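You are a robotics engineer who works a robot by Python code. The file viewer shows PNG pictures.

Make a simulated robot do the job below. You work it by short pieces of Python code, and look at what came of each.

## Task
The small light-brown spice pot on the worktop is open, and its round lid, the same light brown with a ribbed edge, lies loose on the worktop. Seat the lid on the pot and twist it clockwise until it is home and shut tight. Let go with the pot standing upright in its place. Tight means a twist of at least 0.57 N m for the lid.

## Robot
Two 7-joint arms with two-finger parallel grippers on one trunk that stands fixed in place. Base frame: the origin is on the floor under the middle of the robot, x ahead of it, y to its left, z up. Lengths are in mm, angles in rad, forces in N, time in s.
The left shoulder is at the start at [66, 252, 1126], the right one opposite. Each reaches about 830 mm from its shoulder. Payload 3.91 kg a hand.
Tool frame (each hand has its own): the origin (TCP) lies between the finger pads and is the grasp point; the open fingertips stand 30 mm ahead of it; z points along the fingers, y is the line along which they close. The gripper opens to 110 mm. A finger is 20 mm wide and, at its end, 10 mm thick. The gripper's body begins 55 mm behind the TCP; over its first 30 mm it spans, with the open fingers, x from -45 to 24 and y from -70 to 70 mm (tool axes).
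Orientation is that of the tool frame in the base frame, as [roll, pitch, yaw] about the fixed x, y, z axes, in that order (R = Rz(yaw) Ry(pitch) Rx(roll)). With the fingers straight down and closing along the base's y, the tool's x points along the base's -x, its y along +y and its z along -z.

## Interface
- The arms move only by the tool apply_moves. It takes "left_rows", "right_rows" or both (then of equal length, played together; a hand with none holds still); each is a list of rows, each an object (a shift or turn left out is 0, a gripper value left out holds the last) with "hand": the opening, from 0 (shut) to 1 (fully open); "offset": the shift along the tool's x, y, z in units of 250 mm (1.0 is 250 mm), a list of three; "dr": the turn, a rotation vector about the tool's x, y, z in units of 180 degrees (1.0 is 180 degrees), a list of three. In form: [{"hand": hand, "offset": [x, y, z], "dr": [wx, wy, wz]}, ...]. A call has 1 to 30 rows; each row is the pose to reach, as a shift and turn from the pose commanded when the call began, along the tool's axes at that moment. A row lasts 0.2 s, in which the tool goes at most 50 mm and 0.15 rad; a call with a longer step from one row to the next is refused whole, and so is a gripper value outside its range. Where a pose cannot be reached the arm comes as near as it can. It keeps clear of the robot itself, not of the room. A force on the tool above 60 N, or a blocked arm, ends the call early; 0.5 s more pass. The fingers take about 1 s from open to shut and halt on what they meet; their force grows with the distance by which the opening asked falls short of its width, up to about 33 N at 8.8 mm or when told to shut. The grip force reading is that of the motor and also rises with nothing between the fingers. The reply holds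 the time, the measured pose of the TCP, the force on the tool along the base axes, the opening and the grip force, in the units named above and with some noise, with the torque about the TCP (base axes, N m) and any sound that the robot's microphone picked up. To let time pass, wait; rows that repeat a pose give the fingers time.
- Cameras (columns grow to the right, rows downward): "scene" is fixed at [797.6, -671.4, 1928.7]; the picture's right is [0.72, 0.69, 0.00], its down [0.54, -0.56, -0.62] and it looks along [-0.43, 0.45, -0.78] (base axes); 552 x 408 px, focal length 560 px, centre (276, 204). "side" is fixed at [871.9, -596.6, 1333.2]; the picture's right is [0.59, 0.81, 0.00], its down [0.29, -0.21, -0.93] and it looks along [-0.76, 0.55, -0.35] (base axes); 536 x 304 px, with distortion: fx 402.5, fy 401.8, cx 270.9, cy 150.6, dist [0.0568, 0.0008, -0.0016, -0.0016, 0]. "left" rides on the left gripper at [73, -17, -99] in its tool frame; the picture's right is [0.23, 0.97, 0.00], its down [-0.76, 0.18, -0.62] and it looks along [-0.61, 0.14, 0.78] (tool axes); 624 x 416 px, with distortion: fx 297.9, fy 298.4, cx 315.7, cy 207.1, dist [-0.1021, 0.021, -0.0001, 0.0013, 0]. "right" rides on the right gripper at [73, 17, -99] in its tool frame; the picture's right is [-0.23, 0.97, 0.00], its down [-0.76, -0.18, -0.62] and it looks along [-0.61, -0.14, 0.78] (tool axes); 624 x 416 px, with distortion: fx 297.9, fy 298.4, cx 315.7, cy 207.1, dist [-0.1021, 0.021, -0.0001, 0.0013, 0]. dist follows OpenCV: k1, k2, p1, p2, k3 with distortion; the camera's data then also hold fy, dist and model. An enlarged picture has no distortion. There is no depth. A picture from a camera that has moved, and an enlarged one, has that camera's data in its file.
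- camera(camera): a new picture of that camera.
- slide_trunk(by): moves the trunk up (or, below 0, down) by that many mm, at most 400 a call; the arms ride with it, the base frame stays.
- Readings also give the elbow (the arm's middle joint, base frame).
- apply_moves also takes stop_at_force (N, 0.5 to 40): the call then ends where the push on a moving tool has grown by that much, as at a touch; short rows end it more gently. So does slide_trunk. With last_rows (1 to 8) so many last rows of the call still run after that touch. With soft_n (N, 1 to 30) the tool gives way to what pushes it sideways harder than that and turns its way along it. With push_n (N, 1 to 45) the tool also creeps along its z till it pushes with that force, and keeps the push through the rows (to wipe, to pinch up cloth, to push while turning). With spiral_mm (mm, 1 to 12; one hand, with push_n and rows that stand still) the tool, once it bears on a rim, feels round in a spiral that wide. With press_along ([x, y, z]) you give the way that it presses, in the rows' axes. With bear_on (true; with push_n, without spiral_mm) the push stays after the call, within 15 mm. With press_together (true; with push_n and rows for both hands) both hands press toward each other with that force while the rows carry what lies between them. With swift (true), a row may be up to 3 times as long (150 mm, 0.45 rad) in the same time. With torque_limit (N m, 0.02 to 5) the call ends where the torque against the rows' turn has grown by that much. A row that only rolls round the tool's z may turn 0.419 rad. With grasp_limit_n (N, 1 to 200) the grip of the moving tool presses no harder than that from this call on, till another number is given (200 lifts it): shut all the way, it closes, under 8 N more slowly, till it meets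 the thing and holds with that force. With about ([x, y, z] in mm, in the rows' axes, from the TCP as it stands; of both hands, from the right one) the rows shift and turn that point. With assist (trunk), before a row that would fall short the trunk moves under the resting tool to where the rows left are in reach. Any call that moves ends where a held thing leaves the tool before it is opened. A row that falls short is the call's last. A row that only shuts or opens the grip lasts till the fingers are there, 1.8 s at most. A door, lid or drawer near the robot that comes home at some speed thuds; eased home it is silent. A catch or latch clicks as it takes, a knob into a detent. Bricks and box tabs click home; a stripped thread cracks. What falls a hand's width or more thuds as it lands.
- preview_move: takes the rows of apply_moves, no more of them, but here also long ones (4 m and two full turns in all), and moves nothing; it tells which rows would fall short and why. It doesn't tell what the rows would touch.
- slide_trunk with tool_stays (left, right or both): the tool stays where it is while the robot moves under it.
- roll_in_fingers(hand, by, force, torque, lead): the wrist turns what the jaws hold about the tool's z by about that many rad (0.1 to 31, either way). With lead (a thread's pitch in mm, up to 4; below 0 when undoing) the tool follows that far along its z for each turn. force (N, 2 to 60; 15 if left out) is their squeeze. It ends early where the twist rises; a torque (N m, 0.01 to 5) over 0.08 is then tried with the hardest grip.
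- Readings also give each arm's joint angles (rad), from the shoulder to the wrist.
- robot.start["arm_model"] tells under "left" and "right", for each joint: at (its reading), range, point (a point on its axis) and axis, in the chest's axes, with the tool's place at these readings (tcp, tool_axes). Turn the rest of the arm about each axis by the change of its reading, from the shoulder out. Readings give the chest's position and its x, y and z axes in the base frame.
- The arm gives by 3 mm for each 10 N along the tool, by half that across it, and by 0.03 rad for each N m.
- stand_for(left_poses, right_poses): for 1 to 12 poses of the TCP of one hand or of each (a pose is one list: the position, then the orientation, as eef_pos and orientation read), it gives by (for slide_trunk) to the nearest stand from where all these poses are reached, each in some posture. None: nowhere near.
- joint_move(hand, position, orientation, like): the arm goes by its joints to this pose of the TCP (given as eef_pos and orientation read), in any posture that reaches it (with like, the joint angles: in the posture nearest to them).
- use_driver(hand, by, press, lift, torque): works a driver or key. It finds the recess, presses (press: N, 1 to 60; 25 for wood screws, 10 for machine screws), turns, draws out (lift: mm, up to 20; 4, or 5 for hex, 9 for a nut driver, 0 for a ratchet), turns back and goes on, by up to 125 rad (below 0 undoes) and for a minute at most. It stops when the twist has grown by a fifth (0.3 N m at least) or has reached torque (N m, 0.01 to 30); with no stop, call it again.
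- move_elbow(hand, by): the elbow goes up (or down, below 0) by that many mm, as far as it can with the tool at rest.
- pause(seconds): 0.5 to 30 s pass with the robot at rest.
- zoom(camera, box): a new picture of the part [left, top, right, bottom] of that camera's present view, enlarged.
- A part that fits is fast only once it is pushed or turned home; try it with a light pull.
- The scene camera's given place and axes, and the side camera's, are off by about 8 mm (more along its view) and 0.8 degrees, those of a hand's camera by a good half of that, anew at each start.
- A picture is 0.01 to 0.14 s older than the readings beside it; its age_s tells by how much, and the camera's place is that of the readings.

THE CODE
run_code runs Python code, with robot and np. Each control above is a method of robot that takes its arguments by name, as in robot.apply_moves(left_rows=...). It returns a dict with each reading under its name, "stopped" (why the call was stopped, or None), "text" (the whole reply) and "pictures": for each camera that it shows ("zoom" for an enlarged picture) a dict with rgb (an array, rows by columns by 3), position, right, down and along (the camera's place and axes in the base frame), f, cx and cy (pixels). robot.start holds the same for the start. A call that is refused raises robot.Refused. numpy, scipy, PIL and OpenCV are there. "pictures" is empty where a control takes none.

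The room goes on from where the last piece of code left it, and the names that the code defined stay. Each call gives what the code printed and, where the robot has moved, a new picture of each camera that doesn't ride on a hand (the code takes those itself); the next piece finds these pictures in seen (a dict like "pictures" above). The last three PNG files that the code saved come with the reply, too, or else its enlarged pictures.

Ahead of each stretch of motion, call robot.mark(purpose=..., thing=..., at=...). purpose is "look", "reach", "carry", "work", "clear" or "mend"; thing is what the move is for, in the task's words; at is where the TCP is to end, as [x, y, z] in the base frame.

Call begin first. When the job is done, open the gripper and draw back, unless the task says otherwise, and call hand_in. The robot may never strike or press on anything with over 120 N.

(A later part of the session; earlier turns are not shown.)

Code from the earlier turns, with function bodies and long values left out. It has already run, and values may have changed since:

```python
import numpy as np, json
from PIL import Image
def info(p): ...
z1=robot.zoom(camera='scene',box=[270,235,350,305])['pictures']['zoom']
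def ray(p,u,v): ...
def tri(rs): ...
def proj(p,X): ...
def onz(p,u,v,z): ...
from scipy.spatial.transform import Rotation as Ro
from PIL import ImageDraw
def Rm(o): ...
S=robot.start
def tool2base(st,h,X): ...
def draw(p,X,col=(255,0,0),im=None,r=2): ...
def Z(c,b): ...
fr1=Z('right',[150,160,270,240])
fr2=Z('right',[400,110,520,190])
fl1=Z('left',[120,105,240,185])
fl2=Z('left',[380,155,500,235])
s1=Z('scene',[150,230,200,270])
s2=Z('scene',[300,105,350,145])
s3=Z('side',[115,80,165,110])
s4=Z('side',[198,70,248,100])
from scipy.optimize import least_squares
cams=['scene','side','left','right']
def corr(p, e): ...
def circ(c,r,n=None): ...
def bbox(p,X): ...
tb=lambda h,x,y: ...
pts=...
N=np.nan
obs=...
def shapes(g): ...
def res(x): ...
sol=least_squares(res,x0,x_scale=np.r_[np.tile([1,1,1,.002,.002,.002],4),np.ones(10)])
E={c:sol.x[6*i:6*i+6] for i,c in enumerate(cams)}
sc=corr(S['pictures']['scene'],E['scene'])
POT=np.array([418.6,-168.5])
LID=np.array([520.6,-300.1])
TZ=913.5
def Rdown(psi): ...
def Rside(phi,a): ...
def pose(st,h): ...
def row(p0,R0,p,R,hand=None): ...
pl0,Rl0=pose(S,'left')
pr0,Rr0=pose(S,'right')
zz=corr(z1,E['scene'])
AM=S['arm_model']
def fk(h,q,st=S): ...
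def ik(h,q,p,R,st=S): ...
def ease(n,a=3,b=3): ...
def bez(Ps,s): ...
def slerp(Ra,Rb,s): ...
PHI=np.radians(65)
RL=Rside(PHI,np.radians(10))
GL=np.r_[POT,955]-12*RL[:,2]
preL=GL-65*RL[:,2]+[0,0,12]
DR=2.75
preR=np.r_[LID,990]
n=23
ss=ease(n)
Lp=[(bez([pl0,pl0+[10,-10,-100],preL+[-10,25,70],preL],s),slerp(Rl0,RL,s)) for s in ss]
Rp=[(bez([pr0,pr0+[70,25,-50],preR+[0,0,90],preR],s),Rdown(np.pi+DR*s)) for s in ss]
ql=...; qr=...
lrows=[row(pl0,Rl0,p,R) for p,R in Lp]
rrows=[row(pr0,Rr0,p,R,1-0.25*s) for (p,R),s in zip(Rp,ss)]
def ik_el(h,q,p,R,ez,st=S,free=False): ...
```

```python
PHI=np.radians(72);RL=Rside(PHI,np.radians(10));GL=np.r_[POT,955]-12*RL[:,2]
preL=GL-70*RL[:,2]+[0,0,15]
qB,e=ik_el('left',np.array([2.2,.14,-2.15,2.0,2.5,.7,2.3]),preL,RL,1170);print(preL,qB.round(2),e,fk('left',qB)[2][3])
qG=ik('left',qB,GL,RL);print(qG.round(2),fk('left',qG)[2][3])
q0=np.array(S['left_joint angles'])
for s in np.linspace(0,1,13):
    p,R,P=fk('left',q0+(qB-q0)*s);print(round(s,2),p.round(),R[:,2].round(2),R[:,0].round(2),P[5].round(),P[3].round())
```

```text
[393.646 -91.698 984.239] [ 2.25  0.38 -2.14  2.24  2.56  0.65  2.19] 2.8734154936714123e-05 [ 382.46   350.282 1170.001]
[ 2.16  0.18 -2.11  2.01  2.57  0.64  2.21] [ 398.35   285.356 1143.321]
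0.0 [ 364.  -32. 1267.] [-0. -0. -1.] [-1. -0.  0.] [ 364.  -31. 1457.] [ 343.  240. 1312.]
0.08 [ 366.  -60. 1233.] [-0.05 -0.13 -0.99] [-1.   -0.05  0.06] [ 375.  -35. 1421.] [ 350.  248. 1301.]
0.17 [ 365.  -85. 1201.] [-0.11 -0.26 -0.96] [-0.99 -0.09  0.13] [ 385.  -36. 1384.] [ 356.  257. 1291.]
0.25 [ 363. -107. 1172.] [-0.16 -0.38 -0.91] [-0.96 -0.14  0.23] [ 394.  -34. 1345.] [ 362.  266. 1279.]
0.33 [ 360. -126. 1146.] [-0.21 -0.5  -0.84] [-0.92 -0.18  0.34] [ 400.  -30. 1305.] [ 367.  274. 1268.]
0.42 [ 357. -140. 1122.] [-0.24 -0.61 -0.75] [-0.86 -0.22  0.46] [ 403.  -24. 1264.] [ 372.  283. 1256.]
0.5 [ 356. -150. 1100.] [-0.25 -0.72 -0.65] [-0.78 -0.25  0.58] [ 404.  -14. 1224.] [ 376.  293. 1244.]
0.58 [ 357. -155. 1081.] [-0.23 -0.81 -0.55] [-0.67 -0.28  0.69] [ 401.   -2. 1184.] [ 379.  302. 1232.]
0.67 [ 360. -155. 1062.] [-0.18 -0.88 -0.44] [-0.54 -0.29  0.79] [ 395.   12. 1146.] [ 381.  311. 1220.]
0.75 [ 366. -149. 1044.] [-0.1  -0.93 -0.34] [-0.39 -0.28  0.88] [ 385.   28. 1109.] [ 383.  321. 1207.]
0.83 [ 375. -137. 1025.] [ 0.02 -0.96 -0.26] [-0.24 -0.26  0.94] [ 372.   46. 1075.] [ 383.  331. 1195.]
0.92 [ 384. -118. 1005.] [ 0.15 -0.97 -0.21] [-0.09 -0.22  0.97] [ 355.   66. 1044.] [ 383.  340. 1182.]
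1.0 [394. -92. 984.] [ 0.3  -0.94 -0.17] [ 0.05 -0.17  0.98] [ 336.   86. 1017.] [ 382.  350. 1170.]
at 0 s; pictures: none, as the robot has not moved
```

```python
preL=GL-78*RL[:,2]+[0,0,24]
qB,e=ik_el('left',qB,preL,RL,1175);print(preL,qB.round(2),e)
robot.mark(purpose='reach',thing='spice pot',at=[float(v) for v in GL])
st=robot.joint_move(hand='left',position=[float(v) for v in preL],orientation=[float(v) for v in Ro.from_matrix(RL).as_euler('xyz')],like=[float(v) for v in qB])
print(st['text'])
pl=robot.camera(camera='left')['pictures']['left'];Image.fromarray(pl['rgb']).save('l.png')
```

```text
[391.211 -84.205 994.628] [ 2.27  0.41 -2.13  2.27  2.59  0.63  2.16] 7.2552826976227065e-06
clock: 4.6
left_eef_pos: [390.9, -82.4, 995.2]
left_orientation: [3.135, -1.4, -1.248]
left_ft_force: [-0.4, 0.6, 0.7]
left_wrist_torque: [0.01, 0.0, -0.02]
left_width: 110.2
left_finger_force: 0.3
left_joint angles: [2.276, 0.394, -2.159, 2.264, 2.543, 0.651, 2.215]
left_elbow: [379.1, 358.4, 1182.3]
right_eef_pos: [354.1, -373.5, 1235.0]
right_orientation: [-3.141, 0.001, 3.139]
right_ft_force: [-0.4, 0.4, 0.3]
right_wrist_torque: [0.0, 0.0, 0.02]
right_width: 110.2
right_finger_force: 0.0
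right_joint angles: [0.386, 2.133, 0.681, 1.859, 2.299, -1.862, 0.627]
right_elbow: [107.1, -524.1, 1317.0]
trunk travel left (down, up): [-390.0, 125.0]
chest position: [48.2, 0.6, 1136.8]
chest axes: [[0.8867, 0.0001, -0.4624], [0.0, 1.0, 0.0001], [0.4624, -0.0001, 0.8867]]
at 5 s; pictures: scene, side, l.png
```

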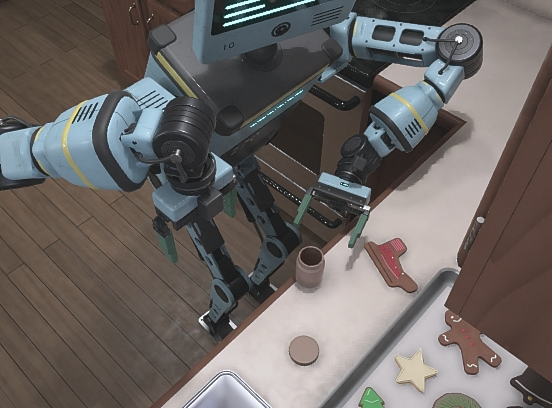

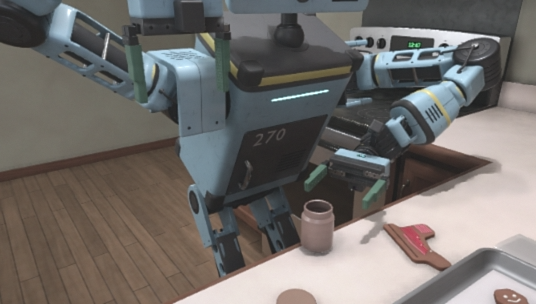

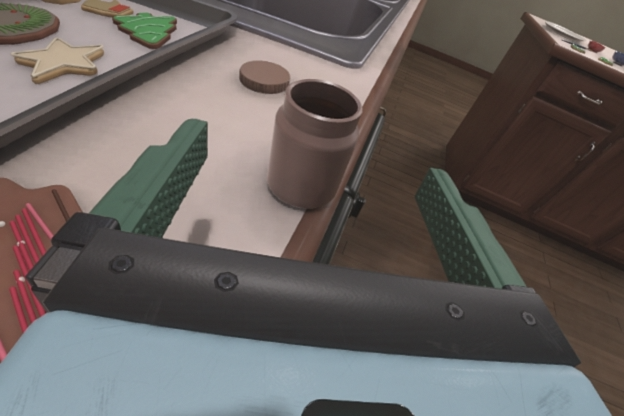

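```python
zl3=Z('left',[240,70,390,220]);zl4=Z('left',[220,50,310,105]);zl5=Z('left',[265,72,375,145])
def drawc(p,Xs,col=(0,255,0)):
    im=Image.fromarray(p['rgb']).copy();d=ImageDraw.Draw(im)
    for X in Xs:
        for u,v in proj(p,X[::10]): d.point([u,v],fill=col)
    return im
sh=shapes(sol.x[24:])
for p,nm in((zl3,'a'),(zl4,'b'),(zl5,'c')):
    q=corr(p,E['left']);drawc(q,sh.values()).save(nm+'.png');print({k:bbox(q,v).round() for k,v in sh.items()})
```

```text
{'rim': array([238., 449.,  25., 145.]), 'lid': array([107., 246., -26.,  44.]), 'base': array([186., 376., 244., 384.]), 'lidb': array([104., 244.,  -3.,  68.])}
{'rim': array([475., 995., 218., 515.]), 'lid': array([150., 495.,  92., 264.]), 'base': array([ 345.,  815.,  760., 1103.]), 'lidb': array([144., 489., 148., 325.])}
{'rim': array([134., 561.,  36., 280.]), 'lid': array([-133.,  151.,  -67.,   74.]), 'base': array([ 28., 414., 481., 763.]), 'lidb': array([-137.,  146.,  -22.,  124.])}
at 5 s; pictures: a.png, b.png, c.png
```

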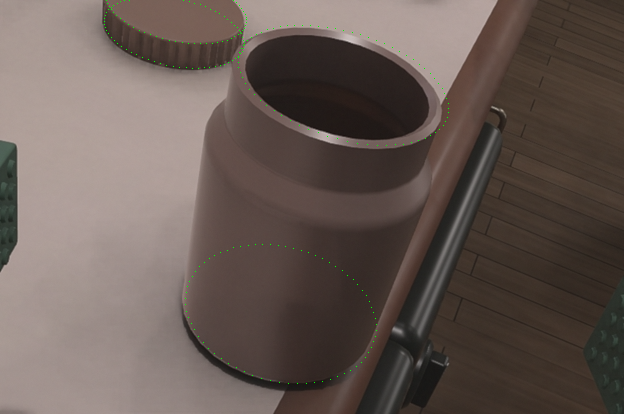

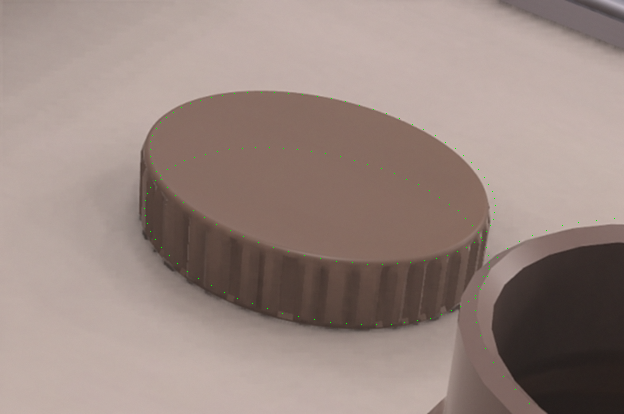

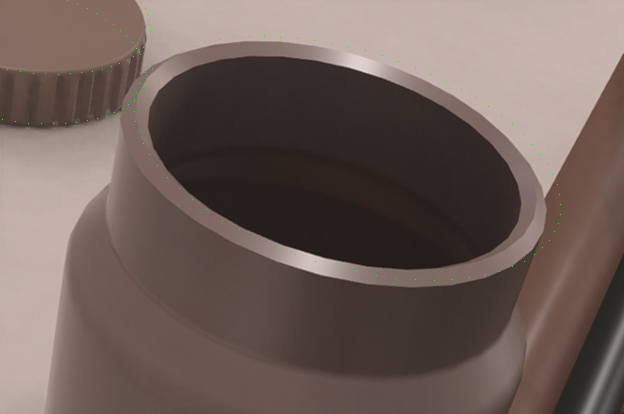

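```python
obs+=[('left',zl5,'rim',[121,546,41,287]),('left',zl4,'lid',[143,490,90,262]),('left',zl4,'lidb',[139,N,N,329]),('left',zl3,'base',[183,N,N,384])]
xs=np.r_[np.tile([1,1,1,.002,.002,.002],4),np.ones(10)]
sol=least_squares(res,sol.x,x_scale=xs)
print(sol.x[:24].reshape(4,6));print(sol.x[24:]);print(np.round(sol.fun,1))
E={c:sol.x[6*i:6*i+6] for i,c in enumerate(cams)}
g=sol.x[24:];POT=g[:2].copy();RIM=g[2];LID=g[4:6].copy();LTOP=g[6];TZ=g[8]
GL=np.r_[POT,955]-10*RL[:,2]
Lp=[(bez([preL,GL-40*RL[:,2],GL],s),RL) for s in ease(7,2,3)]
lrows=[row(preL,RL,p,R,h) for (p,R),h in zip(Lp,np.linspace(.96,.70,7))]
print(GL,robot.preview_move(left_rows=lrows)['text'])
```

```text
[[ -0.937  -1.437   5.876   0.006   0.005   0.002]
 [ -1.405  -0.349 -10.197  -0.004  -0.001   0.002]
 [ -3.565   0.109   1.295  -0.009  -0.005   0.   ]
 [ -0.861  -1.178   1.536  -0.001  -0.006  -0.003]]
[ 419.578 -168.572  989.897   24.963  521.763 -300.648  923.07    28.506  911.934   28.827]
[-0.2 -0.3  0.7  0.7  0.6  0.2 -0.3 -0.1 -1.3 -0.5 -0.2  0.2 -1.3  0.   0.3 -1.8 -1.   0.1 -0.3 -0.4  0.3 -0.1 -1.2 -0.6 -0.2 -1.1  1.   0.6 -0.
 -0.9 -0.5  1.3  0.1 -0.9 -0.2  0.5 -0.1 -0.6 -1.1  0.9 -0.1  0.2 -0.2 -1.   1.6 -0.3 -1.  -0.2 -1.7 -0.5  0.2  0.2 -0.   1.2  1.4 -0.3 -0.2  0.7
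  0.2  0.1 -0.2  0.3  0.8 -0.3 -0.5  0.3  0.8 -1.1 -0.7 -0.1 -0.6  0.7  0.1  0.1 -0.5  0.1 -0.2  0.6  0.5 -0.4  0.2 -0.1 -0.  -1.3 -0.2 -0.1  0.3
 -0.8 -0.4  0.  -0.1 -0.3 -0.2 -0.1  0.6  1.  -0.  -0.4  0.1 -0.6  0.   0.3 -0.3 -0.6 -0.4  0.3]
[ 416.535 -159.206  956.736] every row is in reach
at 5 s; pictures: scene, side
```

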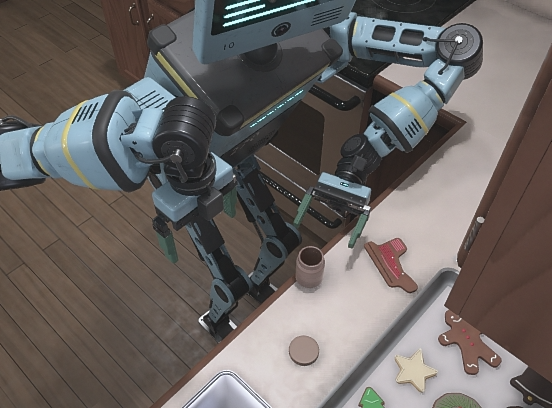

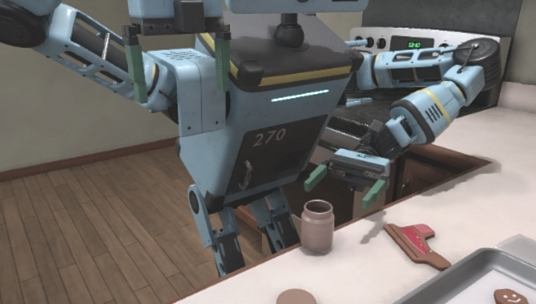

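```python
GL=np.r_[POT,954]-10*RL[:,2]
Lp=[(bez([preL,GL-40*RL[:,2],GL],s),RL) for s in ease(7,2,3)]
lrows=[row(preL,RL,p,R,h) for (p,R),h in zip(Lp,np.linspace(.96,.70,7))]+[row(preL,RL,GL,RL,0.0)]
robot.mark(purpose='reach',thing='spice pot',at=[float(v) for v in GL])
st=robot.apply_moves(left_rows=lrows)
print(GL);print(st['text'])
pl=robot.camera(camera='left')['pictures']['left'];Image.fromarray(pl['rgb']).save('l.png')
zs=Z('side',[270,160,400,265]);drawc(corr(zs,E['side']),shapes(sol.x[24:]).values()).save('a.png')
```

```text
[ 416.535 -159.206  955.736]
clock: 7.1
left_eef_pos: [416.3, -160.7, 956.0]
left_orientation: [3.116, -1.396, -1.237]
left_ft_force: [-0.4, -0.3, -0.4]
left_wrist_torque: [-0.02, -0.03, 0.01]
left_width: 56.7
left_finger_force: 33.1
left_joint angles: [2.164, 0.166, -2.114, 1.991, 2.559, 0.632, 2.238]
left_elbow: [396.8, 281.2, 1144.3]
right_eef_pos: [354.0, -373.3, 1235.3]
right_orientation: [-3.141, 0.001, 3.139]
right_ft_force: [0.0, 0.4, -0.1]
right_wrist_torque: [0.0, -0.01, 0.0]
right_width: 110.2
right_finger_force: 0.2
right_joint angles: [0.393, 2.136, 0.684, 1.85, 2.304, -1.869, 0.625]
right_elbow: [105.9, -519.4, 1315.4]
left joints allow a turn about the tool's z of: [1.396, -1.222]
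trunk travel left (down, up): [-390.0, 125.0]
chest position: [49.3, -1.3, 1134.1]
chest axes: [[0.8846, 0.0, -0.4664], [0.0, 1.0, 0.0], [0.4664, 0.0, 0.8846]]
at 7 s; pictures: scene, side, l.png, a.png
```

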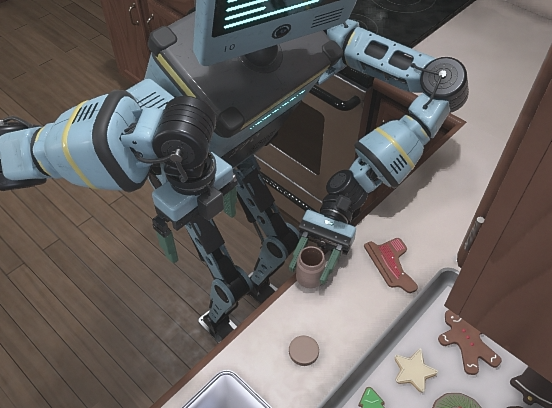

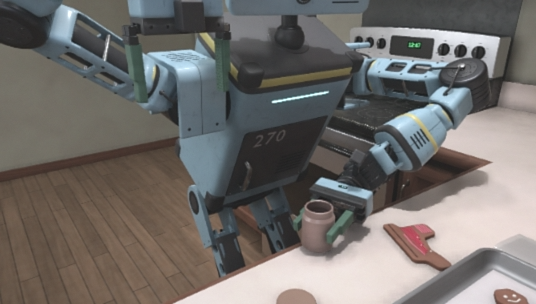

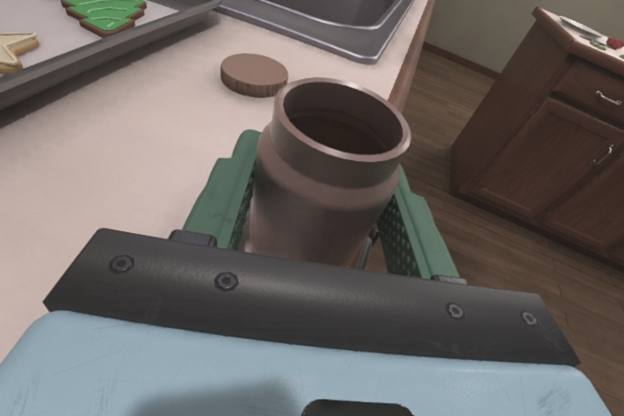

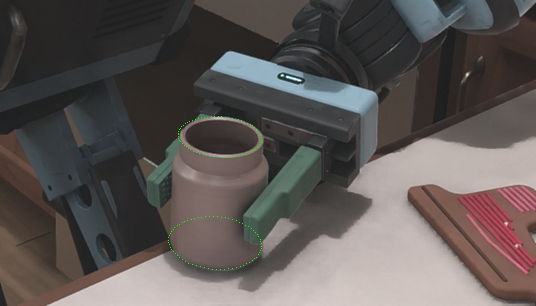

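```python
pr0,Rr0=pose(st,'right')
DR=2.95;preR=np.r_[LID,972];ss=ease(24)
Rp=[(bez([pr0,pr0+[70,25,-50],preR+[0,0,90],preR],s),Rdown(np.pi+DR*s)) for s in ss]
rrows=[row(pr0,Rr0,p,R,1-0.27*s) for (p,R),s in zip(Rp,ss)]
pv=robot.preview_move(right_rows=rrows)['text'];print(pv)
assert 'every row' in pv
robot.mark(purpose='reach',thing='lid',at=[float(LID[0]),float(LID[1]),944.0])
st=robot.apply_moves(right_rows=rrows)
cR=(preR.copy(),Rdown(np.pi+DR))
print(preR,st['text'])
pr=robot.camera(camera='right')['pictures']['right'];Image.fromarray(pr['rgb']).save('r.png')
zr3=Z('right',[230,60,410,210]);drawc(corr(zr3,E['right']),shapes(sol.x[24:]).values()).save('a.png')
zl6=Z('left',[190,10,320,105]);q=corr(zl6,E['left'])
w=st['right_width']/2
draw(q,tool2base(st,'right',[[x,y,30] for x in(-10,10) for y in(-w,w)]),im=drawc(q,shapes(sol.x[24:]).values())).save('b.png')
```

```text
every row is in reach
[ 521.763 -300.648  972.   ] clock: 12.2
left_eef_pos: [416.3, -160.6, 956.0]
left_orientation: [3.116, -1.393, -1.235]
left_ft_force: [-0.2, 0.1, -0.5]
left_wrist_torque: [0.0, -0.03, -0.01]
left_width: 56.7
left_finger_force: 32.2
left_joint angles: [2.161, 0.166, -2.115, 1.99, 2.557, 0.632, 2.238]
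left_elbow: [398.4, 283.8, 1147.2]
right_eef_pos: [521.8, -299.1, 972.7]
right_orientation: [3.14, -0.002, -0.192]
right_ft_force: [-0.4, 0.3, 0.0]
right_wrist_torque: [-0.01, 0.04, -0.03]
right_width: 82.2
right_finger_force: 0.1
right_joint angles: [-0.574, 2.297, 0.97, 1.738, 1.869, -1.326, -2.192]
right_elbow: [282.0, -486.0, 1225.8]
right joints allow a turn about the tool's z of: [5.411, -0.698]
trunk travel left (down, up): [-390.0, 125.0]
chest position: [48.9, 1.0, 1133.8]
chest axes: [[0.885, 0.0, -0.4656], [0.0, 1.0, 0.0], [0.4656, 0.0, 0.885]]
at 12 s; pictures: scene, side, r.png, a.png, b.png
```

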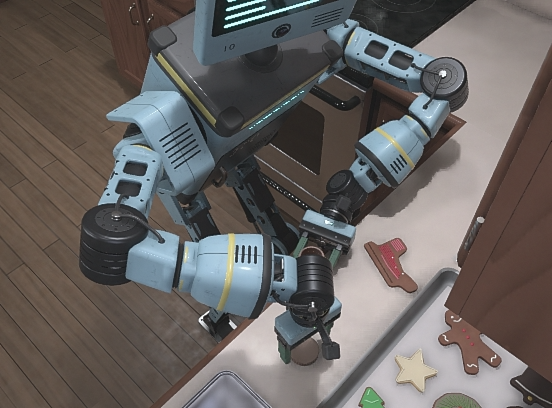

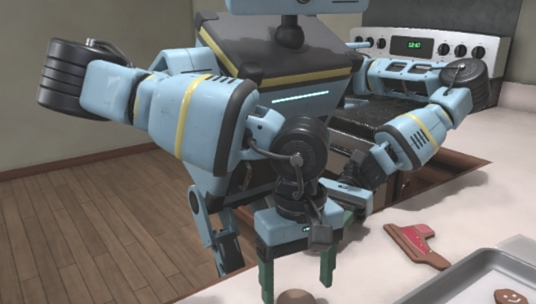

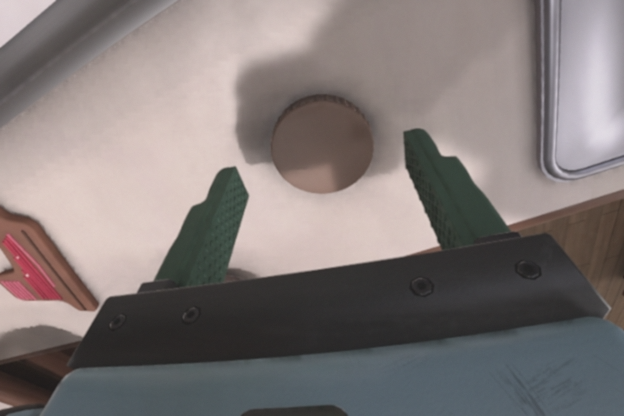

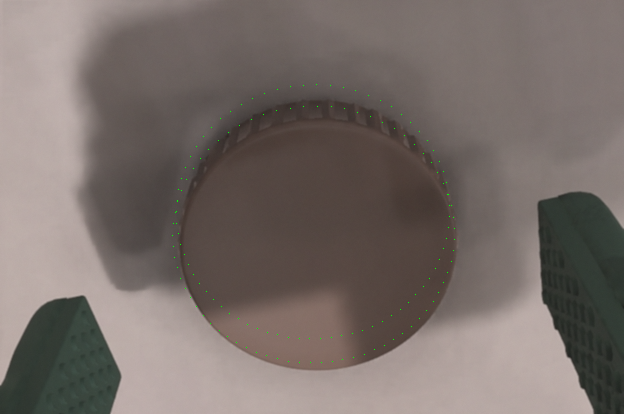

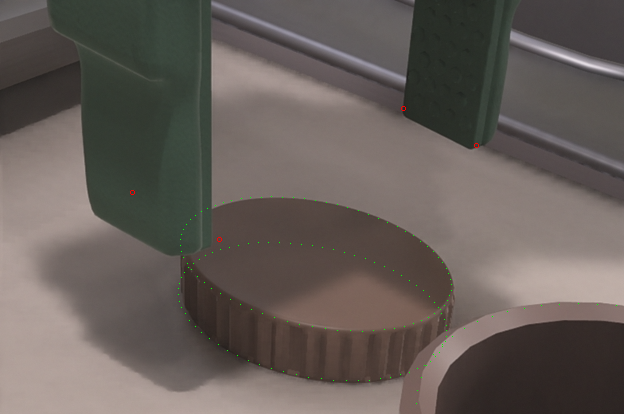

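```python
st2=st
t2=lambda x,y:tool2base(st2,'right',[x,y,30])[0]
obs+=[('right',zr3,'lid',[180,456,120,370]),('right',zr3,'lidb',[N,N,100,N]),('left',zl6,'lid',[N,454,197,330]),('left',zl6,'lidb',[180,N,N,383])]
pts+=[('right',zr3,t2(9.7,-41.1),(84,296)),('right',zr3,t2(-9.7,-41.1),(121,376)),('right',zr3,t2(9.7,41.1),(538,201)),('right',zr3,t2(-9.7,41.1),(542,296)),
('left',zl6,t2(9.7,41.1),(403,116)),('left',zl6,t2(-9.7,41.1),(471,149)),('left',zl6,t2(-9.7,-41.1),(211,246))]
sol=least_squares(res,sol.x,x_scale=xs)
print(sol.x[:24].reshape(4,6));print(sol.x[24:]);print(np.round(sol.fun,1))
for i in range(4):
    r=robot.camera(camera='right');p=r['pictures']['right'];print(p['position'],p['along'],r.get('right_eef_pos'))
print(zr3['position'],zr3['along'],tool2base(st2,'right',[73,17,-99]))
for h in('left','right'):
    p,R=pose(S,h);print(R.T@(S['pictures'][h]['position']-p),R.T@S['pictures'][h]['along'])
p,R=pose(st2,'right');print(R.T@(zr3['position']-p),R.T@zr3['along'])
p,R=pose(st2,'left');print(R.T@(zl6['position']-p),R.T@zl6['along'])
zs2=Z('side',[245,250,345,304]);zc2=Z('scene',[270,320,335,375])
```

```text
[[-2.671  2.639  9.545  0.011  0.007  0.002]
 [-3.883 -0.718 -6.886 -0.004  0.002 -0.   ]
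 [-3.187  0.104  0.638 -0.009 -0.005  0.002]
 [-2.364 -0.227  1.341  0.003 -0.001 -0.002]]
[ 418.662 -167.848  990.818   24.937  520.265 -299.703  924.413   28.337  913.24    28.885]
[-0.5  0.5  1.2  1.2  0.7  0.3 -0.8 -0.1 -0.9 -0.4  0.2 -0.  -1.2  0.   0.1 -1.8 -0.9  0.4 -0.9 -0.1  0.3  0.6 -0.2 -0.5  2.  -2.2  3.  -0.4  1.6
 -1.9  1.1  0.3 -0.6 -0.  -0.8  1.3 -2.1 -0.5 -2.9  0.8 -0.6  0.9  0.2 -0.9  0.9 -0.4 -0.9 -0.1 -1.7 -0.4 -0.9  0.7 -0.5  2.  -1.9  1.3 -1.6  2.1
 -0.7 -2.6  0.7 -1.2  2.3 -2.1  0.1  0.5  0.   1.1  1.5  0.1 -0.1  0.9  0.1  0.1  0.3  0.8  1.3 -0.5 -0.4  0.2  0.9 -1.3 -0.6 -0.6 -1.  -0.3  0.9
  0.4 -0.1 -0.2 -0.2  0.3  0.6 -0.7 -0.3  0.3 -0.4 -1.3 -0.2 -0.2  0.5 -1.   0.  -0.1 -0.5 -0.  -0.1 -0.1  1.2  1.9  0.3 -0.1  1.7  0.5  0.5  0.4
  0.4 -0.4 -0.1  0.5 -2.4 -0.3 -1.4  0.4 -1.1 -0.3  0.3  0.7  0.2 -0.5]
[ 591.3 -330.5 1071.8] [-0.568  0.252 -0.784] None
[ 591.3 -330.5 1071.8] [-0.568  0.252 -0.784] None
[ 591.3 -330.5 1071.8] [-0.568  0.252 -0.784] None
[ 591.3 -330.5 1071.8] [-0.568  0.252 -0.784] None
[ 591.3 -330.5 1071.8] [-0.568  0.252 -0.784] [[ 590.05  -329.525 1071.873]]
[ 74.74  -14.965 -99.366] [-0.607  0.141  0.783]
[  74.343   16.448 -100.184] [-0.607 -0.14   0.782]
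[ 74.413  17.718 -98.923] [-0.607 -0.14   0.782]
[  72.981  -17.612 -100.389] [-0.606  0.144  0.783]
at 12 s; pictures: 054_zoom.png, 055_zoom.png
```

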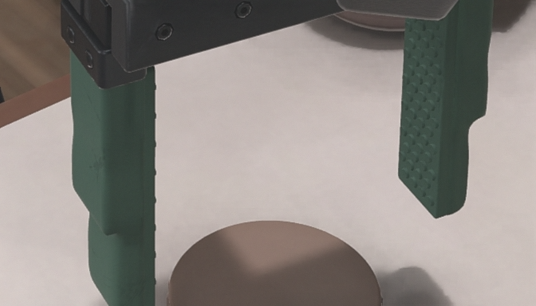

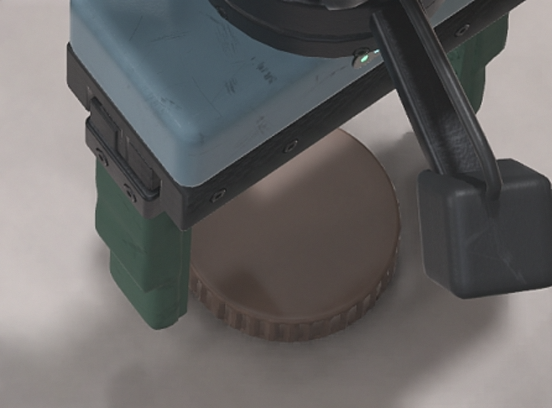

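```python
def Mof(p): 
    M=np.stack([p['right'],p['down'],p['along']],1);return Ro.from_matrix(M).as_matrix()
MC={h:pose(S,h)[1].T@Mof(S['pictures'][h]) for h in('left','right')}
print(MC)
def key(c,p): return (c,)+tuple(np.round(p['position'],0))
keys=[]
def kidx(c,p):
    for i,(cc,pp,al) in enumerate(keys):
        if cc==c and np.linalg.norm(pp-p['position'])<0.05 and np.linalg.norm(al-p['along'])<1e-3: return i
    keys.append((c,np.array(p['position']),np.array(p['along'])));return len(keys)-1
R0p,L0p=S['pictures']['right'],S['pictures']['left']
# finger points: (seen by, picture, hand, that hand's picture at the time, sign x, y, pixel)
fp=[('right',fr1,'right',R0p,1,-55.1,(324,64)),('right',fr1,'right',R0p,-1,-55.1,(401,211)),('right',fr2,'right',R0p,1,55.1,(167,95)),('right',fr2,'right',R0p,-1,55.1,(165,269)),
('left',fl1,'left',L0p,1,-55.1,(461,100)),('left',fl1,'left',L0p,-1,-55.1,(463,277)),('left',fl2,'left',L0p,1,55.1,(253,71)),('left',fl2,'left',L0p,-1,55.1,(172,219)),
('scene',s1,'right',R0p,-1,-55.1,(314,307)),('scene',s2,'left',L0p,-1,-55.1,(326,307)),
('side',s3,'right',R0p,-1,-55.1,(348,230)),('side',s4,'right',R0p,-1,55.1,(270,223)),('side',s4,'right',R0p,1,55.1,(206,200)),
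('right',zr3,'right',zr3,1,-41.1,(84,296)),('right',zr3,'right',zr3,-1,-41.1,(121,376)),('right',zr3,'right',zr3,1,41.1,(538,201)),('right',zr3,'right',zr3,-1,41.1,(542,296)),
('left',zl6,'right',zr3,1,41.1,(403,116)),('left',zl6,'right',zr3,-1,41.1,(471,149)),('left',zl6,'right',zr3,-1,-41.1,(211,246)),
('side',zs2,'right',zr3,1,-41.1,(436,219)),('side',zs2,'right',zr3,-1,-41.1,(398,177))]
obs+=[('side',zs2,'lid',[169,382,220,N]),('scene',zc2,'lid',[N,399,N,322]),('scene',zc2,'lidb',[N,N,N,343])]
def setup():
    for c,p,h,hp,*_ in fp:
        kidx(h,hp)
        if c in MC:kidx(c,p)
    for c,p,*_ in obs:
        if c in MC:kidx(c,p)
setup()
def unpack(x):
    return dict(E={c:x[6*i:6*i+6] for i,c in enumerate(cams)},g=x[24:34],m={'left':x[34:37],'right':x[37:40]},fw=x[40],fy=x[41],K=x[42:].reshape(-1,6))
def camc(U,c,p):
    if c in MC:
        i=kidx(c,p)
        if i<len(U['K']):p=corr(p,U['K'][i])
    return corr(p,U['E'][c])
NOM={'left':np.array([73,-17,-99.]),'right':np.array([73,17,-99.])}
def toolpose(U,h,hp):
    i=kidx(h,hp);p=corr(hp,U['K'][i]) if i<len(U['K']) else hp
    R=Mof(p)@MC[h].T;return p['position']-R@(NOM[h]+U['m'][h]),R
def res2(x):
    U=unpack(x);sh=shapes(U['g']);r=[]
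    for c in cams:
        s=1 if c in('scene','side') else .55
        r+=list(U['E'][c][:3]/(np.array([5,5,8])*s))+list(U['E'][c][3:]/(0.009*s))
    r+=list(x[34:40]/1.2)+[U['fw']/.4,U['fy']/.4]+list((U['K']/np.array([.6,.6,.6,.002,.002,.002])).ravel())
    for c,p,h,hp,sx,y,uv in fp:
        t,R=toolpose(U,h,hp);X=t+R@[sx*(10+U['fw']),y+np.sign(y)*U['fy'],30+U['fw']]
        q=camc(U,c,p);dist=(X-q['position'])@q['along']
        r+=list((proj(q,X)[0]-uv)*dist/p['f']/(0.25 if c in MC else .5))
    for c,p,n,b in obs:
        q=camc(U,c,p);dist=(sh[n].mean(0)-q['position'])@q['along']
        d=(bbox(q,sh[n])-b)*dist/p['f']/(0.3 if n in('rim','lid') else .7)
        r+=list(d[~np.isnan(d)])
    return np.array(r)
x0=np.r_[sol.x,np.zeros(8+6*len(keys))]
xs2=np.r_[xs,np.ones(8),np.tile([1,1,1,.002,.002,.002],len(keys))]
so=least_squares(res2,x0,x_scale=xs2);U=unpack(so.x)
for k,v in U.items():print(k,v)
print(np.round(so.fun,1))
t,R=toolpose(U,'right',zr3);print('true tool',t,'reading',st2['right_eef_pos'],'lid in tool',R.T@(U['g'][4:7]-t))
print('left',toolpose(U,'left',zl6)[0],st2['left_eef_pos'])
```

```text
{'left': array([[ 0.226, -0.762, -0.607],
       [ 0.974,  0.177,  0.141],
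       [-0.   , -0.623,  0.782]]), 'right': array([[-0.225, -0.762, -0.607],
       [ 0.974, -0.176, -0.14 ],
       [-0.001, -0.623,  0.782]])}
E {'scene': array([-2.015,  1.759,  4.092,  0.011,  0.005,  0.002]), 'side': array([-2.373,  1.128, -9.19 ,  0.001, -0.001,  0.004]), 'left': array([-1.52 ,  0.187, -1.381, -0.008, -0.006,  0.   ]), 'right': array([-0.767, -0.657, -1.983, -0.001, -0.007, -0.003])}
g [ 417.928 -168.276  991.826   25.011  520.272 -300.677  925.205   28.519  913.796   28.838]
m {'left': array([ 0.597,  0.249, -0.417]), 'right': array([ 0.624, -0.552, -0.167])}
fw -0.29322866725724345
fy 0.8824723795862748
K [[ 0.28  -0.081 -0.055 -0.    -0.001 -0.001]
 [-0.238  0.14  -0.037 -0.001 -0.001 -0.001]
 [-0.147  0.118  0.127 -0.    -0.     0.   ]
 [-0.063  0.001  0.049 -0.    -0.    -0.   ]
 [ 0.134 -0.094  0.125 -0.     0.     0.   ]]
[-0.4  0.4  0.5  1.2  0.6  0.2 -0.5  0.2 -1.1  0.1 -0.1  0.4 -0.6  0.1 -0.3 -1.6 -1.2  0.1 -0.3 -0.2 -0.5 -0.1 -1.4 -0.6  0.5  0.2 -0.3  0.5 -0.5
 -0.1 -0.7  2.2  0.5 -0.1 -0.1 -0.  -0.3 -0.7 -0.4  0.2 -0.1 -0.5 -0.4 -0.6 -0.2  0.2  0.2 -0.2 -0.1  0.1 -0.1  0.   0.1 -0.  -0.2 -0.   0.2 -0.2
  0.2 -0.2  0.2  0.1 -0.2  0.1  0.  -0.3  0.1  0.3 -0.4  0.4  0.1  0.2 -0.2 -0.8 -0.1  0.6  0.2 -0.  -0.4  0.2  0.1 -0.1  0.2 -0.3 -0.2 -0.  -0.6
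  0.   0.2 -0.6  0.6 -0.  -0.3  0.   0.3 -0.  -0.5 -0.8  0.5  0.7  0.3 -0.3  0.1  0.2  0.2 -0.1 -0.   0.3 -0.3  0.8  1.2 -0.3 -0.3  0.2 -0.  -0.2
 -0.4  0.2  0.7 -0.4 -0.6  0.3  1.  -1.  -0.8 -0.4 -0.5  0.6  0.3  0.1 -0.4  0.2 -0.1  0.6  0.5  0.2 -0.2  0.  -0.  -1.3  0.  -0.1  0.4 -0.7 -0.4
  0.2  0.  -0.4 -0.2 -0.2  0.1  0.2  0.4 -0.5  0.7 -0.6  0.1  0.1 -0.1 -0.5 -0.5  0.1 -0.5  0.6  0.1  0.5 -0.6 -0.6  0.2  0.4  0.4 -0.6 -0.2 -0.6
  0.3 -0.1  0.6 -0.1]
true tool [ 522.214 -300.268  972.457] reading [521.8, -299.1, 972.7] lid in tool [-1.908  0.698 47.25 ]
left [ 416.474 -159.488  955.617] [416.3, -160.6, 956.0]
at 12 s; pictures: none, as the robot has not moved
```

```python
d=np.array([-1.8,0.7,26.7])
rows=[{'offset':[float(d[0]*min(1,2*s)/250),float(d[1]*min(1,2*s)/250),float(d[2]*s/250)],'hand':float(h)} for s,h in zip(ease(4,1,2),(.70,.67,.64,.62))]
rows.append({'offset':rows[-1]['offset'],'hand':0.0})
tgt=cR[0]+cR[1]@d
robot.mark(purpose='reach',thing='lid',at=[float(v) for v in tgt])
st=robot.apply_moves(right_rows=rows);cR=(tgt,cR[1]);print(st['text'])
zr6=Z('right',[230,90,420,240]);zl7=Z('left',[190,20,320,115]);zs3=Z('side',[245,250,345,304])
```

```text
clock: 14.2
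left_eef_pos: [416.3, -160.6, 956.0]
left_orientation: [3.116, -1.393, -1.235]
left_ft_force: [-0.5, 0.0, -0.1]
left_wrist_torque: [-0.02, -0.02, 0.01]
left_width: 56.7
left_finger_force: 33.0
left_joint angles: [2.161, 0.166, -2.115, 1.99, 2.557, 0.632, 2.238]
left_elbow: [398.4, 283.8, 1147.2]
right_eef_pos: [518.8, -299.2, 944.6]
right_orientation: [3.14, -0.002, -0.19]
right_ft_force: [0.2, 0.2, -0.1]
right_wrist_torque: [0.01, 0.0, 0.01]
right_width: 55.7
right_finger_force: 32.8
right_joint angles: [-0.614, 2.297, 0.946, 1.756, 1.834, -1.271, -2.176]
right_elbow: [285.9, -484.1, 1219.4]
right joints allow a turn about the tool's z of: [5.236, -0.698]
trunk travel left (down, up): [-390.0, 125.0]
chest position: [48.8, 1.0, 1133.8]
chest axes: [[0.885, 0.0, -0.4655], [0.0, 1.0, 0.0], [0.4655, 0.0, 0.885]]
at 14 s; pictures: scene, side, 057_zoom.png, 058_zoom.png, 059_zoom.png
```

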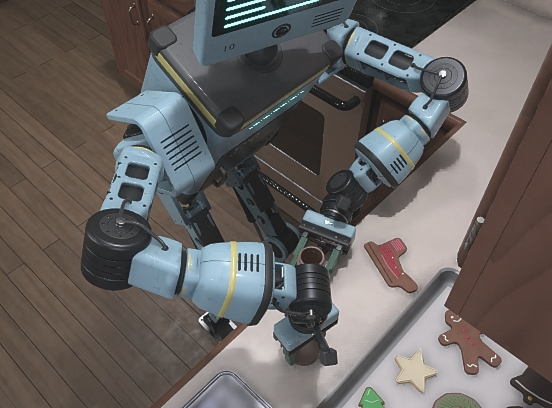

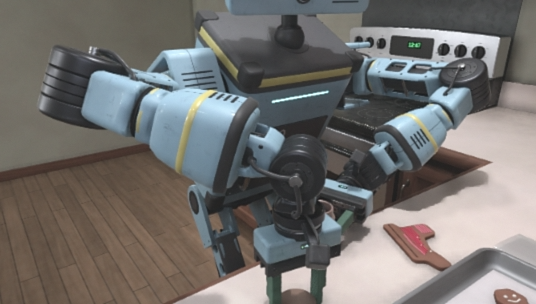

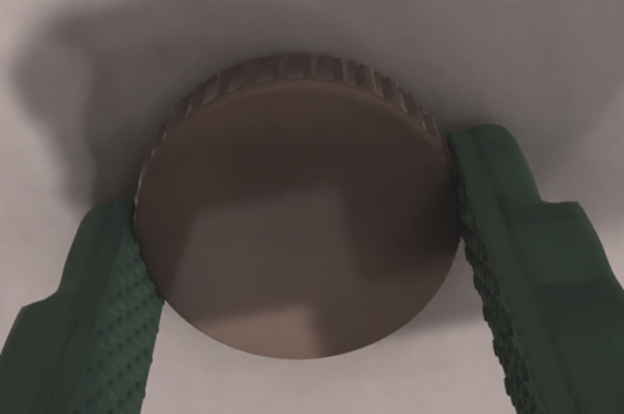

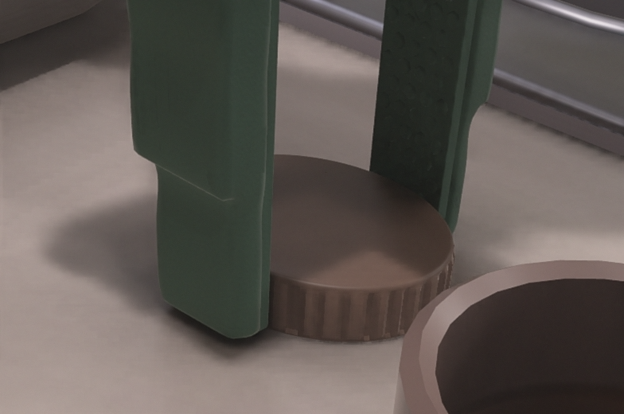

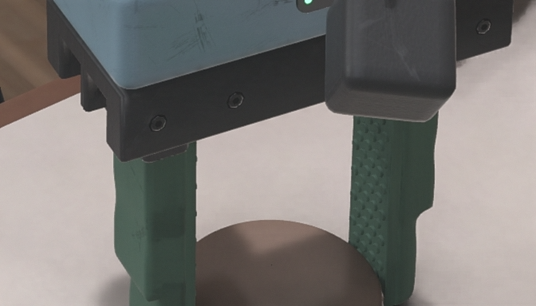

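```python
t,R=toolpose(U,'right',zr6);print('true tool',t,'cmd',cR[0],'lid in tool',R.T@(U['g'][4:7]-t))
q=camc(U,'right',zr6)
def lidfit(x):
    c=t+R@x;return np.r_[(bbox(q,circ(c,U['g'][7]))-[135,461,79,359]),bbox(q,circ(c-[0,0,10.9],U['g'][7]+.6))[2]-53]
s=least_squares(lidfit,[0,0,19]);print(s.x,s.fun)
zl8=Z('left',[255,65,425,180]);zc3=Z('scene',[290,238,335,275])
sh=shapes(U['g'])
for p,c,nm in((zl8,'left','a'),(zc3,'scene','b')):
    q=camc(U,c,p);drawc(q,[sh['rim']]).save(nm+'.png');print(bbox(q,sh['rim']))
```

```text
true tool [ 520.32  -301.154  944.551] cmd [ 519.862 -300.992  945.3  ] lid in tool [-0.151 -0.501 19.344]
[ 0.658 -0.114 20.206] [ 0.255 -0.254  1.437  0.134 -1.642]
[ 93.198 567.235  53.83  347.344]
[123.573 400.308  89.403 320.146]
at 14 s; pictures: a.png, b.png
```

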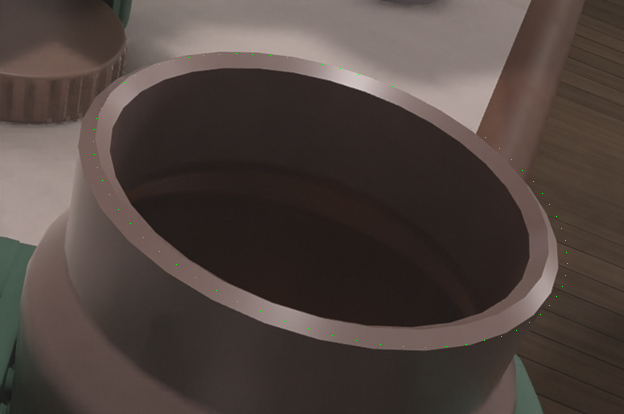

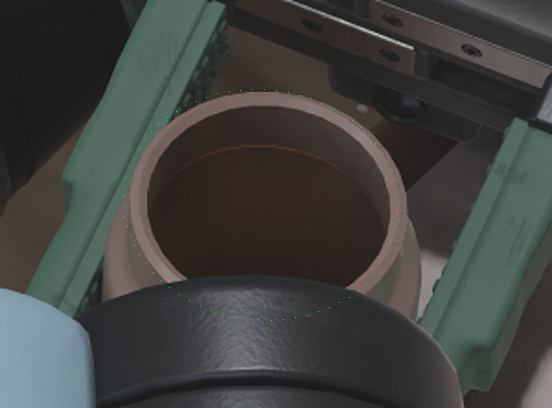

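```python
ql=camc(U,'left',zl8);qs=camc(U,'scene',zc3)
def rimfit(x):
    c=circ(x,U['g'][3]);return np.r_[(bbox(ql,c)-[78,557,51,351])*.1/.2,(bbox(qs,c)[:3]-[130,407,91])*.18/.3,(x[2]-U['g'][2])/.3]
s=least_squares(rimfit,U['g'][:3]);print(s.x,s.fun);RIMC=s.x.copy()
PSI=np.pi+DR+1.05;R1=Rdown(PSI)
lid_t=np.array([0.4,-0.1,20.0])
hov=np.r_[RIMC[:2],RIMC[2]+11.2+7]-R1@lid_t
p0,R0=cR;ss=ease(14,2,3)
Rp=[(bez([p0,p0+[0,0,110],hov+[35,-45,35],hov+[0,0,25],hov],s),Rdown(np.pi+DR+1.05*s)) for s in ss]
for p,R in Rp:print(p.round(),round(np.linalg.norm(p[:2]-RIMC[:2])),round(p[2]-31.2-RIMC[2]))
assert all(p[2]-31.2>RIMC[2]+5 for p,R in Rp if np.linalg.norm(p[:2]-RIMC[:2])<90)
rrows=[row(p0,R0,p,R) for p,R in Rp]
pv=robot.preview_move(right_rows=rrows)['text'];print(pv)
assert 'every row' in pv
robot.mark(purpose='carry',thing='lid',at=[float(hov[0]),float(hov[1]),float(hov[2]-12)])
st=robot.apply_moves(right_rows=rrows);cR=(hov,R1);print(hov,st['text'])
zr7=Z('right',[230,60,420,240]);zl9=Z('left',[235,0,465,190]);zs4=Z('side',[280,170,360,235])
```

```text
[ 418.982 -167.434  991.764] [ 0.77  -0.301  1.315 -1.227  0.603  0.452 -0.53  -0.205]
[ 520. -301.  958.] 167 -65
[ 517. -297.  979.] 163 -44
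[ 510. -288. 1005.] 151 -18
[ 499. -274. 1024.] 133 2
[ 487. -257. 1038.] 113 15
[ 474. -240. 1047.] 90 24
[ 460. -222. 1051.] 68 28
[ 448. -206. 1052.] 48 29
[ 437. -191. 1051.] 30 28
[ 428. -180. 1047.] 16 24
[ 422. -172. 1041.] 6 18
[ 420. -169. 1036.] 2 13
[ 419. -168. 1032.] 1 9
[ 419. -168. 1030.] 0 7
every row is in reach
[ 418.797 -167.802 1029.964] clock: 17.3
left_eef_pos: [416.3, -160.6, 956.0]
left_orientation: [3.116, -1.393, -1.235]
left_ft_force: [0.2, -0.4, -0.2]
left_wrist_torque: [0.01, -0.03, -0.01]
left_width: 56.7
left_finger_force: 32.8
left_joint angles: [2.162, 0.166, -2.114, 1.991, 2.559, 0.632, 2.236]
left_elbow: [398.4, 283.8, 1147.2]
right_eef_pos: [418.0, -166.9, 1032.6]
right_orientation: [3.14, 0.001, 0.858]
right_ft_force: [-0.3, -0.1, -1.7]
right_wrist_torque: [0.01, -0.03, 0.01]
right_width: 55.7
right_finger_force: 32.8
right_joint angles: [-0.494, 2.436, 1.189, 2.086, 1.969, -1.386, -2.742]
right_elbow: [297.3, -449.6, 1267.7]
right joints allow a turn about the tool's z of: [5.76, -0.349]
trunk travel left (down, up): [-390.0, 125.0]
chest position: [48.8, 1.0, 1133.3]
chest axes: [[0.8847, 0.0, -0.4661], [0.0, 1.0, 0.0], [0.4661, 0.0, 0.8847]]
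at 17 s; pictures: scene, side, 065_zoom.png, 066_zoom.png, 067_zoom.png
```

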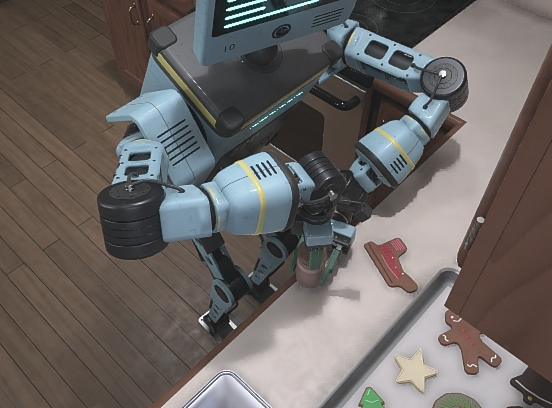

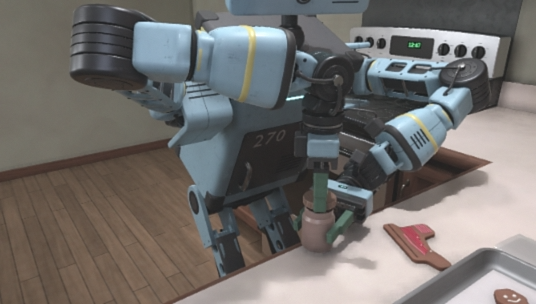

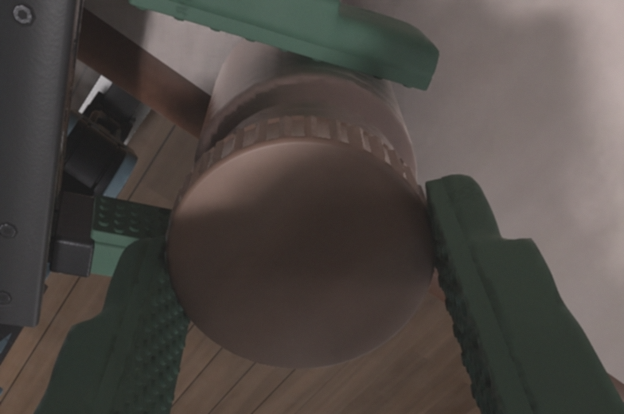

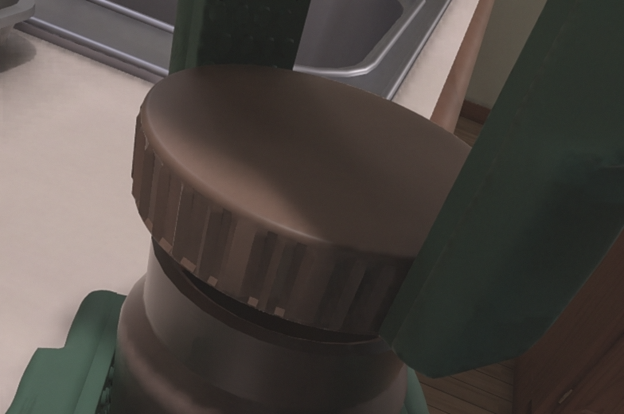

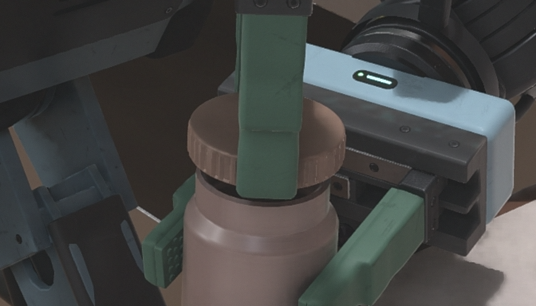

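```python
t,R=toolpose(U,'right',zr7);lc=t+R@lid_t;print('tool',t,R[:,2],'lid top',lc,'rim',RIMC,'diff',RIMC-lc)
def model(lc):return [circ(lc,28.52),circ(lc-[0,0,11.2],29.1)]
potm=[circ(RIMC,25.0),circ(RIMC-[0,0,21],28.85),circ(np.r_[RIMC[:2],917],28.85)]
def over(p,c,lc,nm,k=2):
    q=camc(U,c,p);im=Image.fromarray(p['rgb']);im=im.resize((im.width*k,im.height*k),Image.BICUBIC)
    im=im.point(lambda v:int(255*(v/255)**.7));d=ImageDraw.Draw(im)
    for Xs,col in((model(lc),(255,0,0)),(potm,(0,255,0))):
        for X in Xs:
            for u,v in proj(q,X[::10])*k:d.rectangle([u-.5,v-.5,u+.5,v+.5],fill=col)
    im.save(nm)
over(zr7,'right',lc,'a.png');over(zl9,'left',lc,'b.png');over(zs4,'side',lc,'c.png')
```

```text
tool [ 418.311 -168.985 1031.597] [ 0.001 -0.002 -1.   ] lid top [ 418.513 -168.667 1011.596] rim [ 418.982 -167.434  991.764] diff [  0.469   1.233 -19.832]
at 17 s; pictures: a.png, b.png, c.png
```

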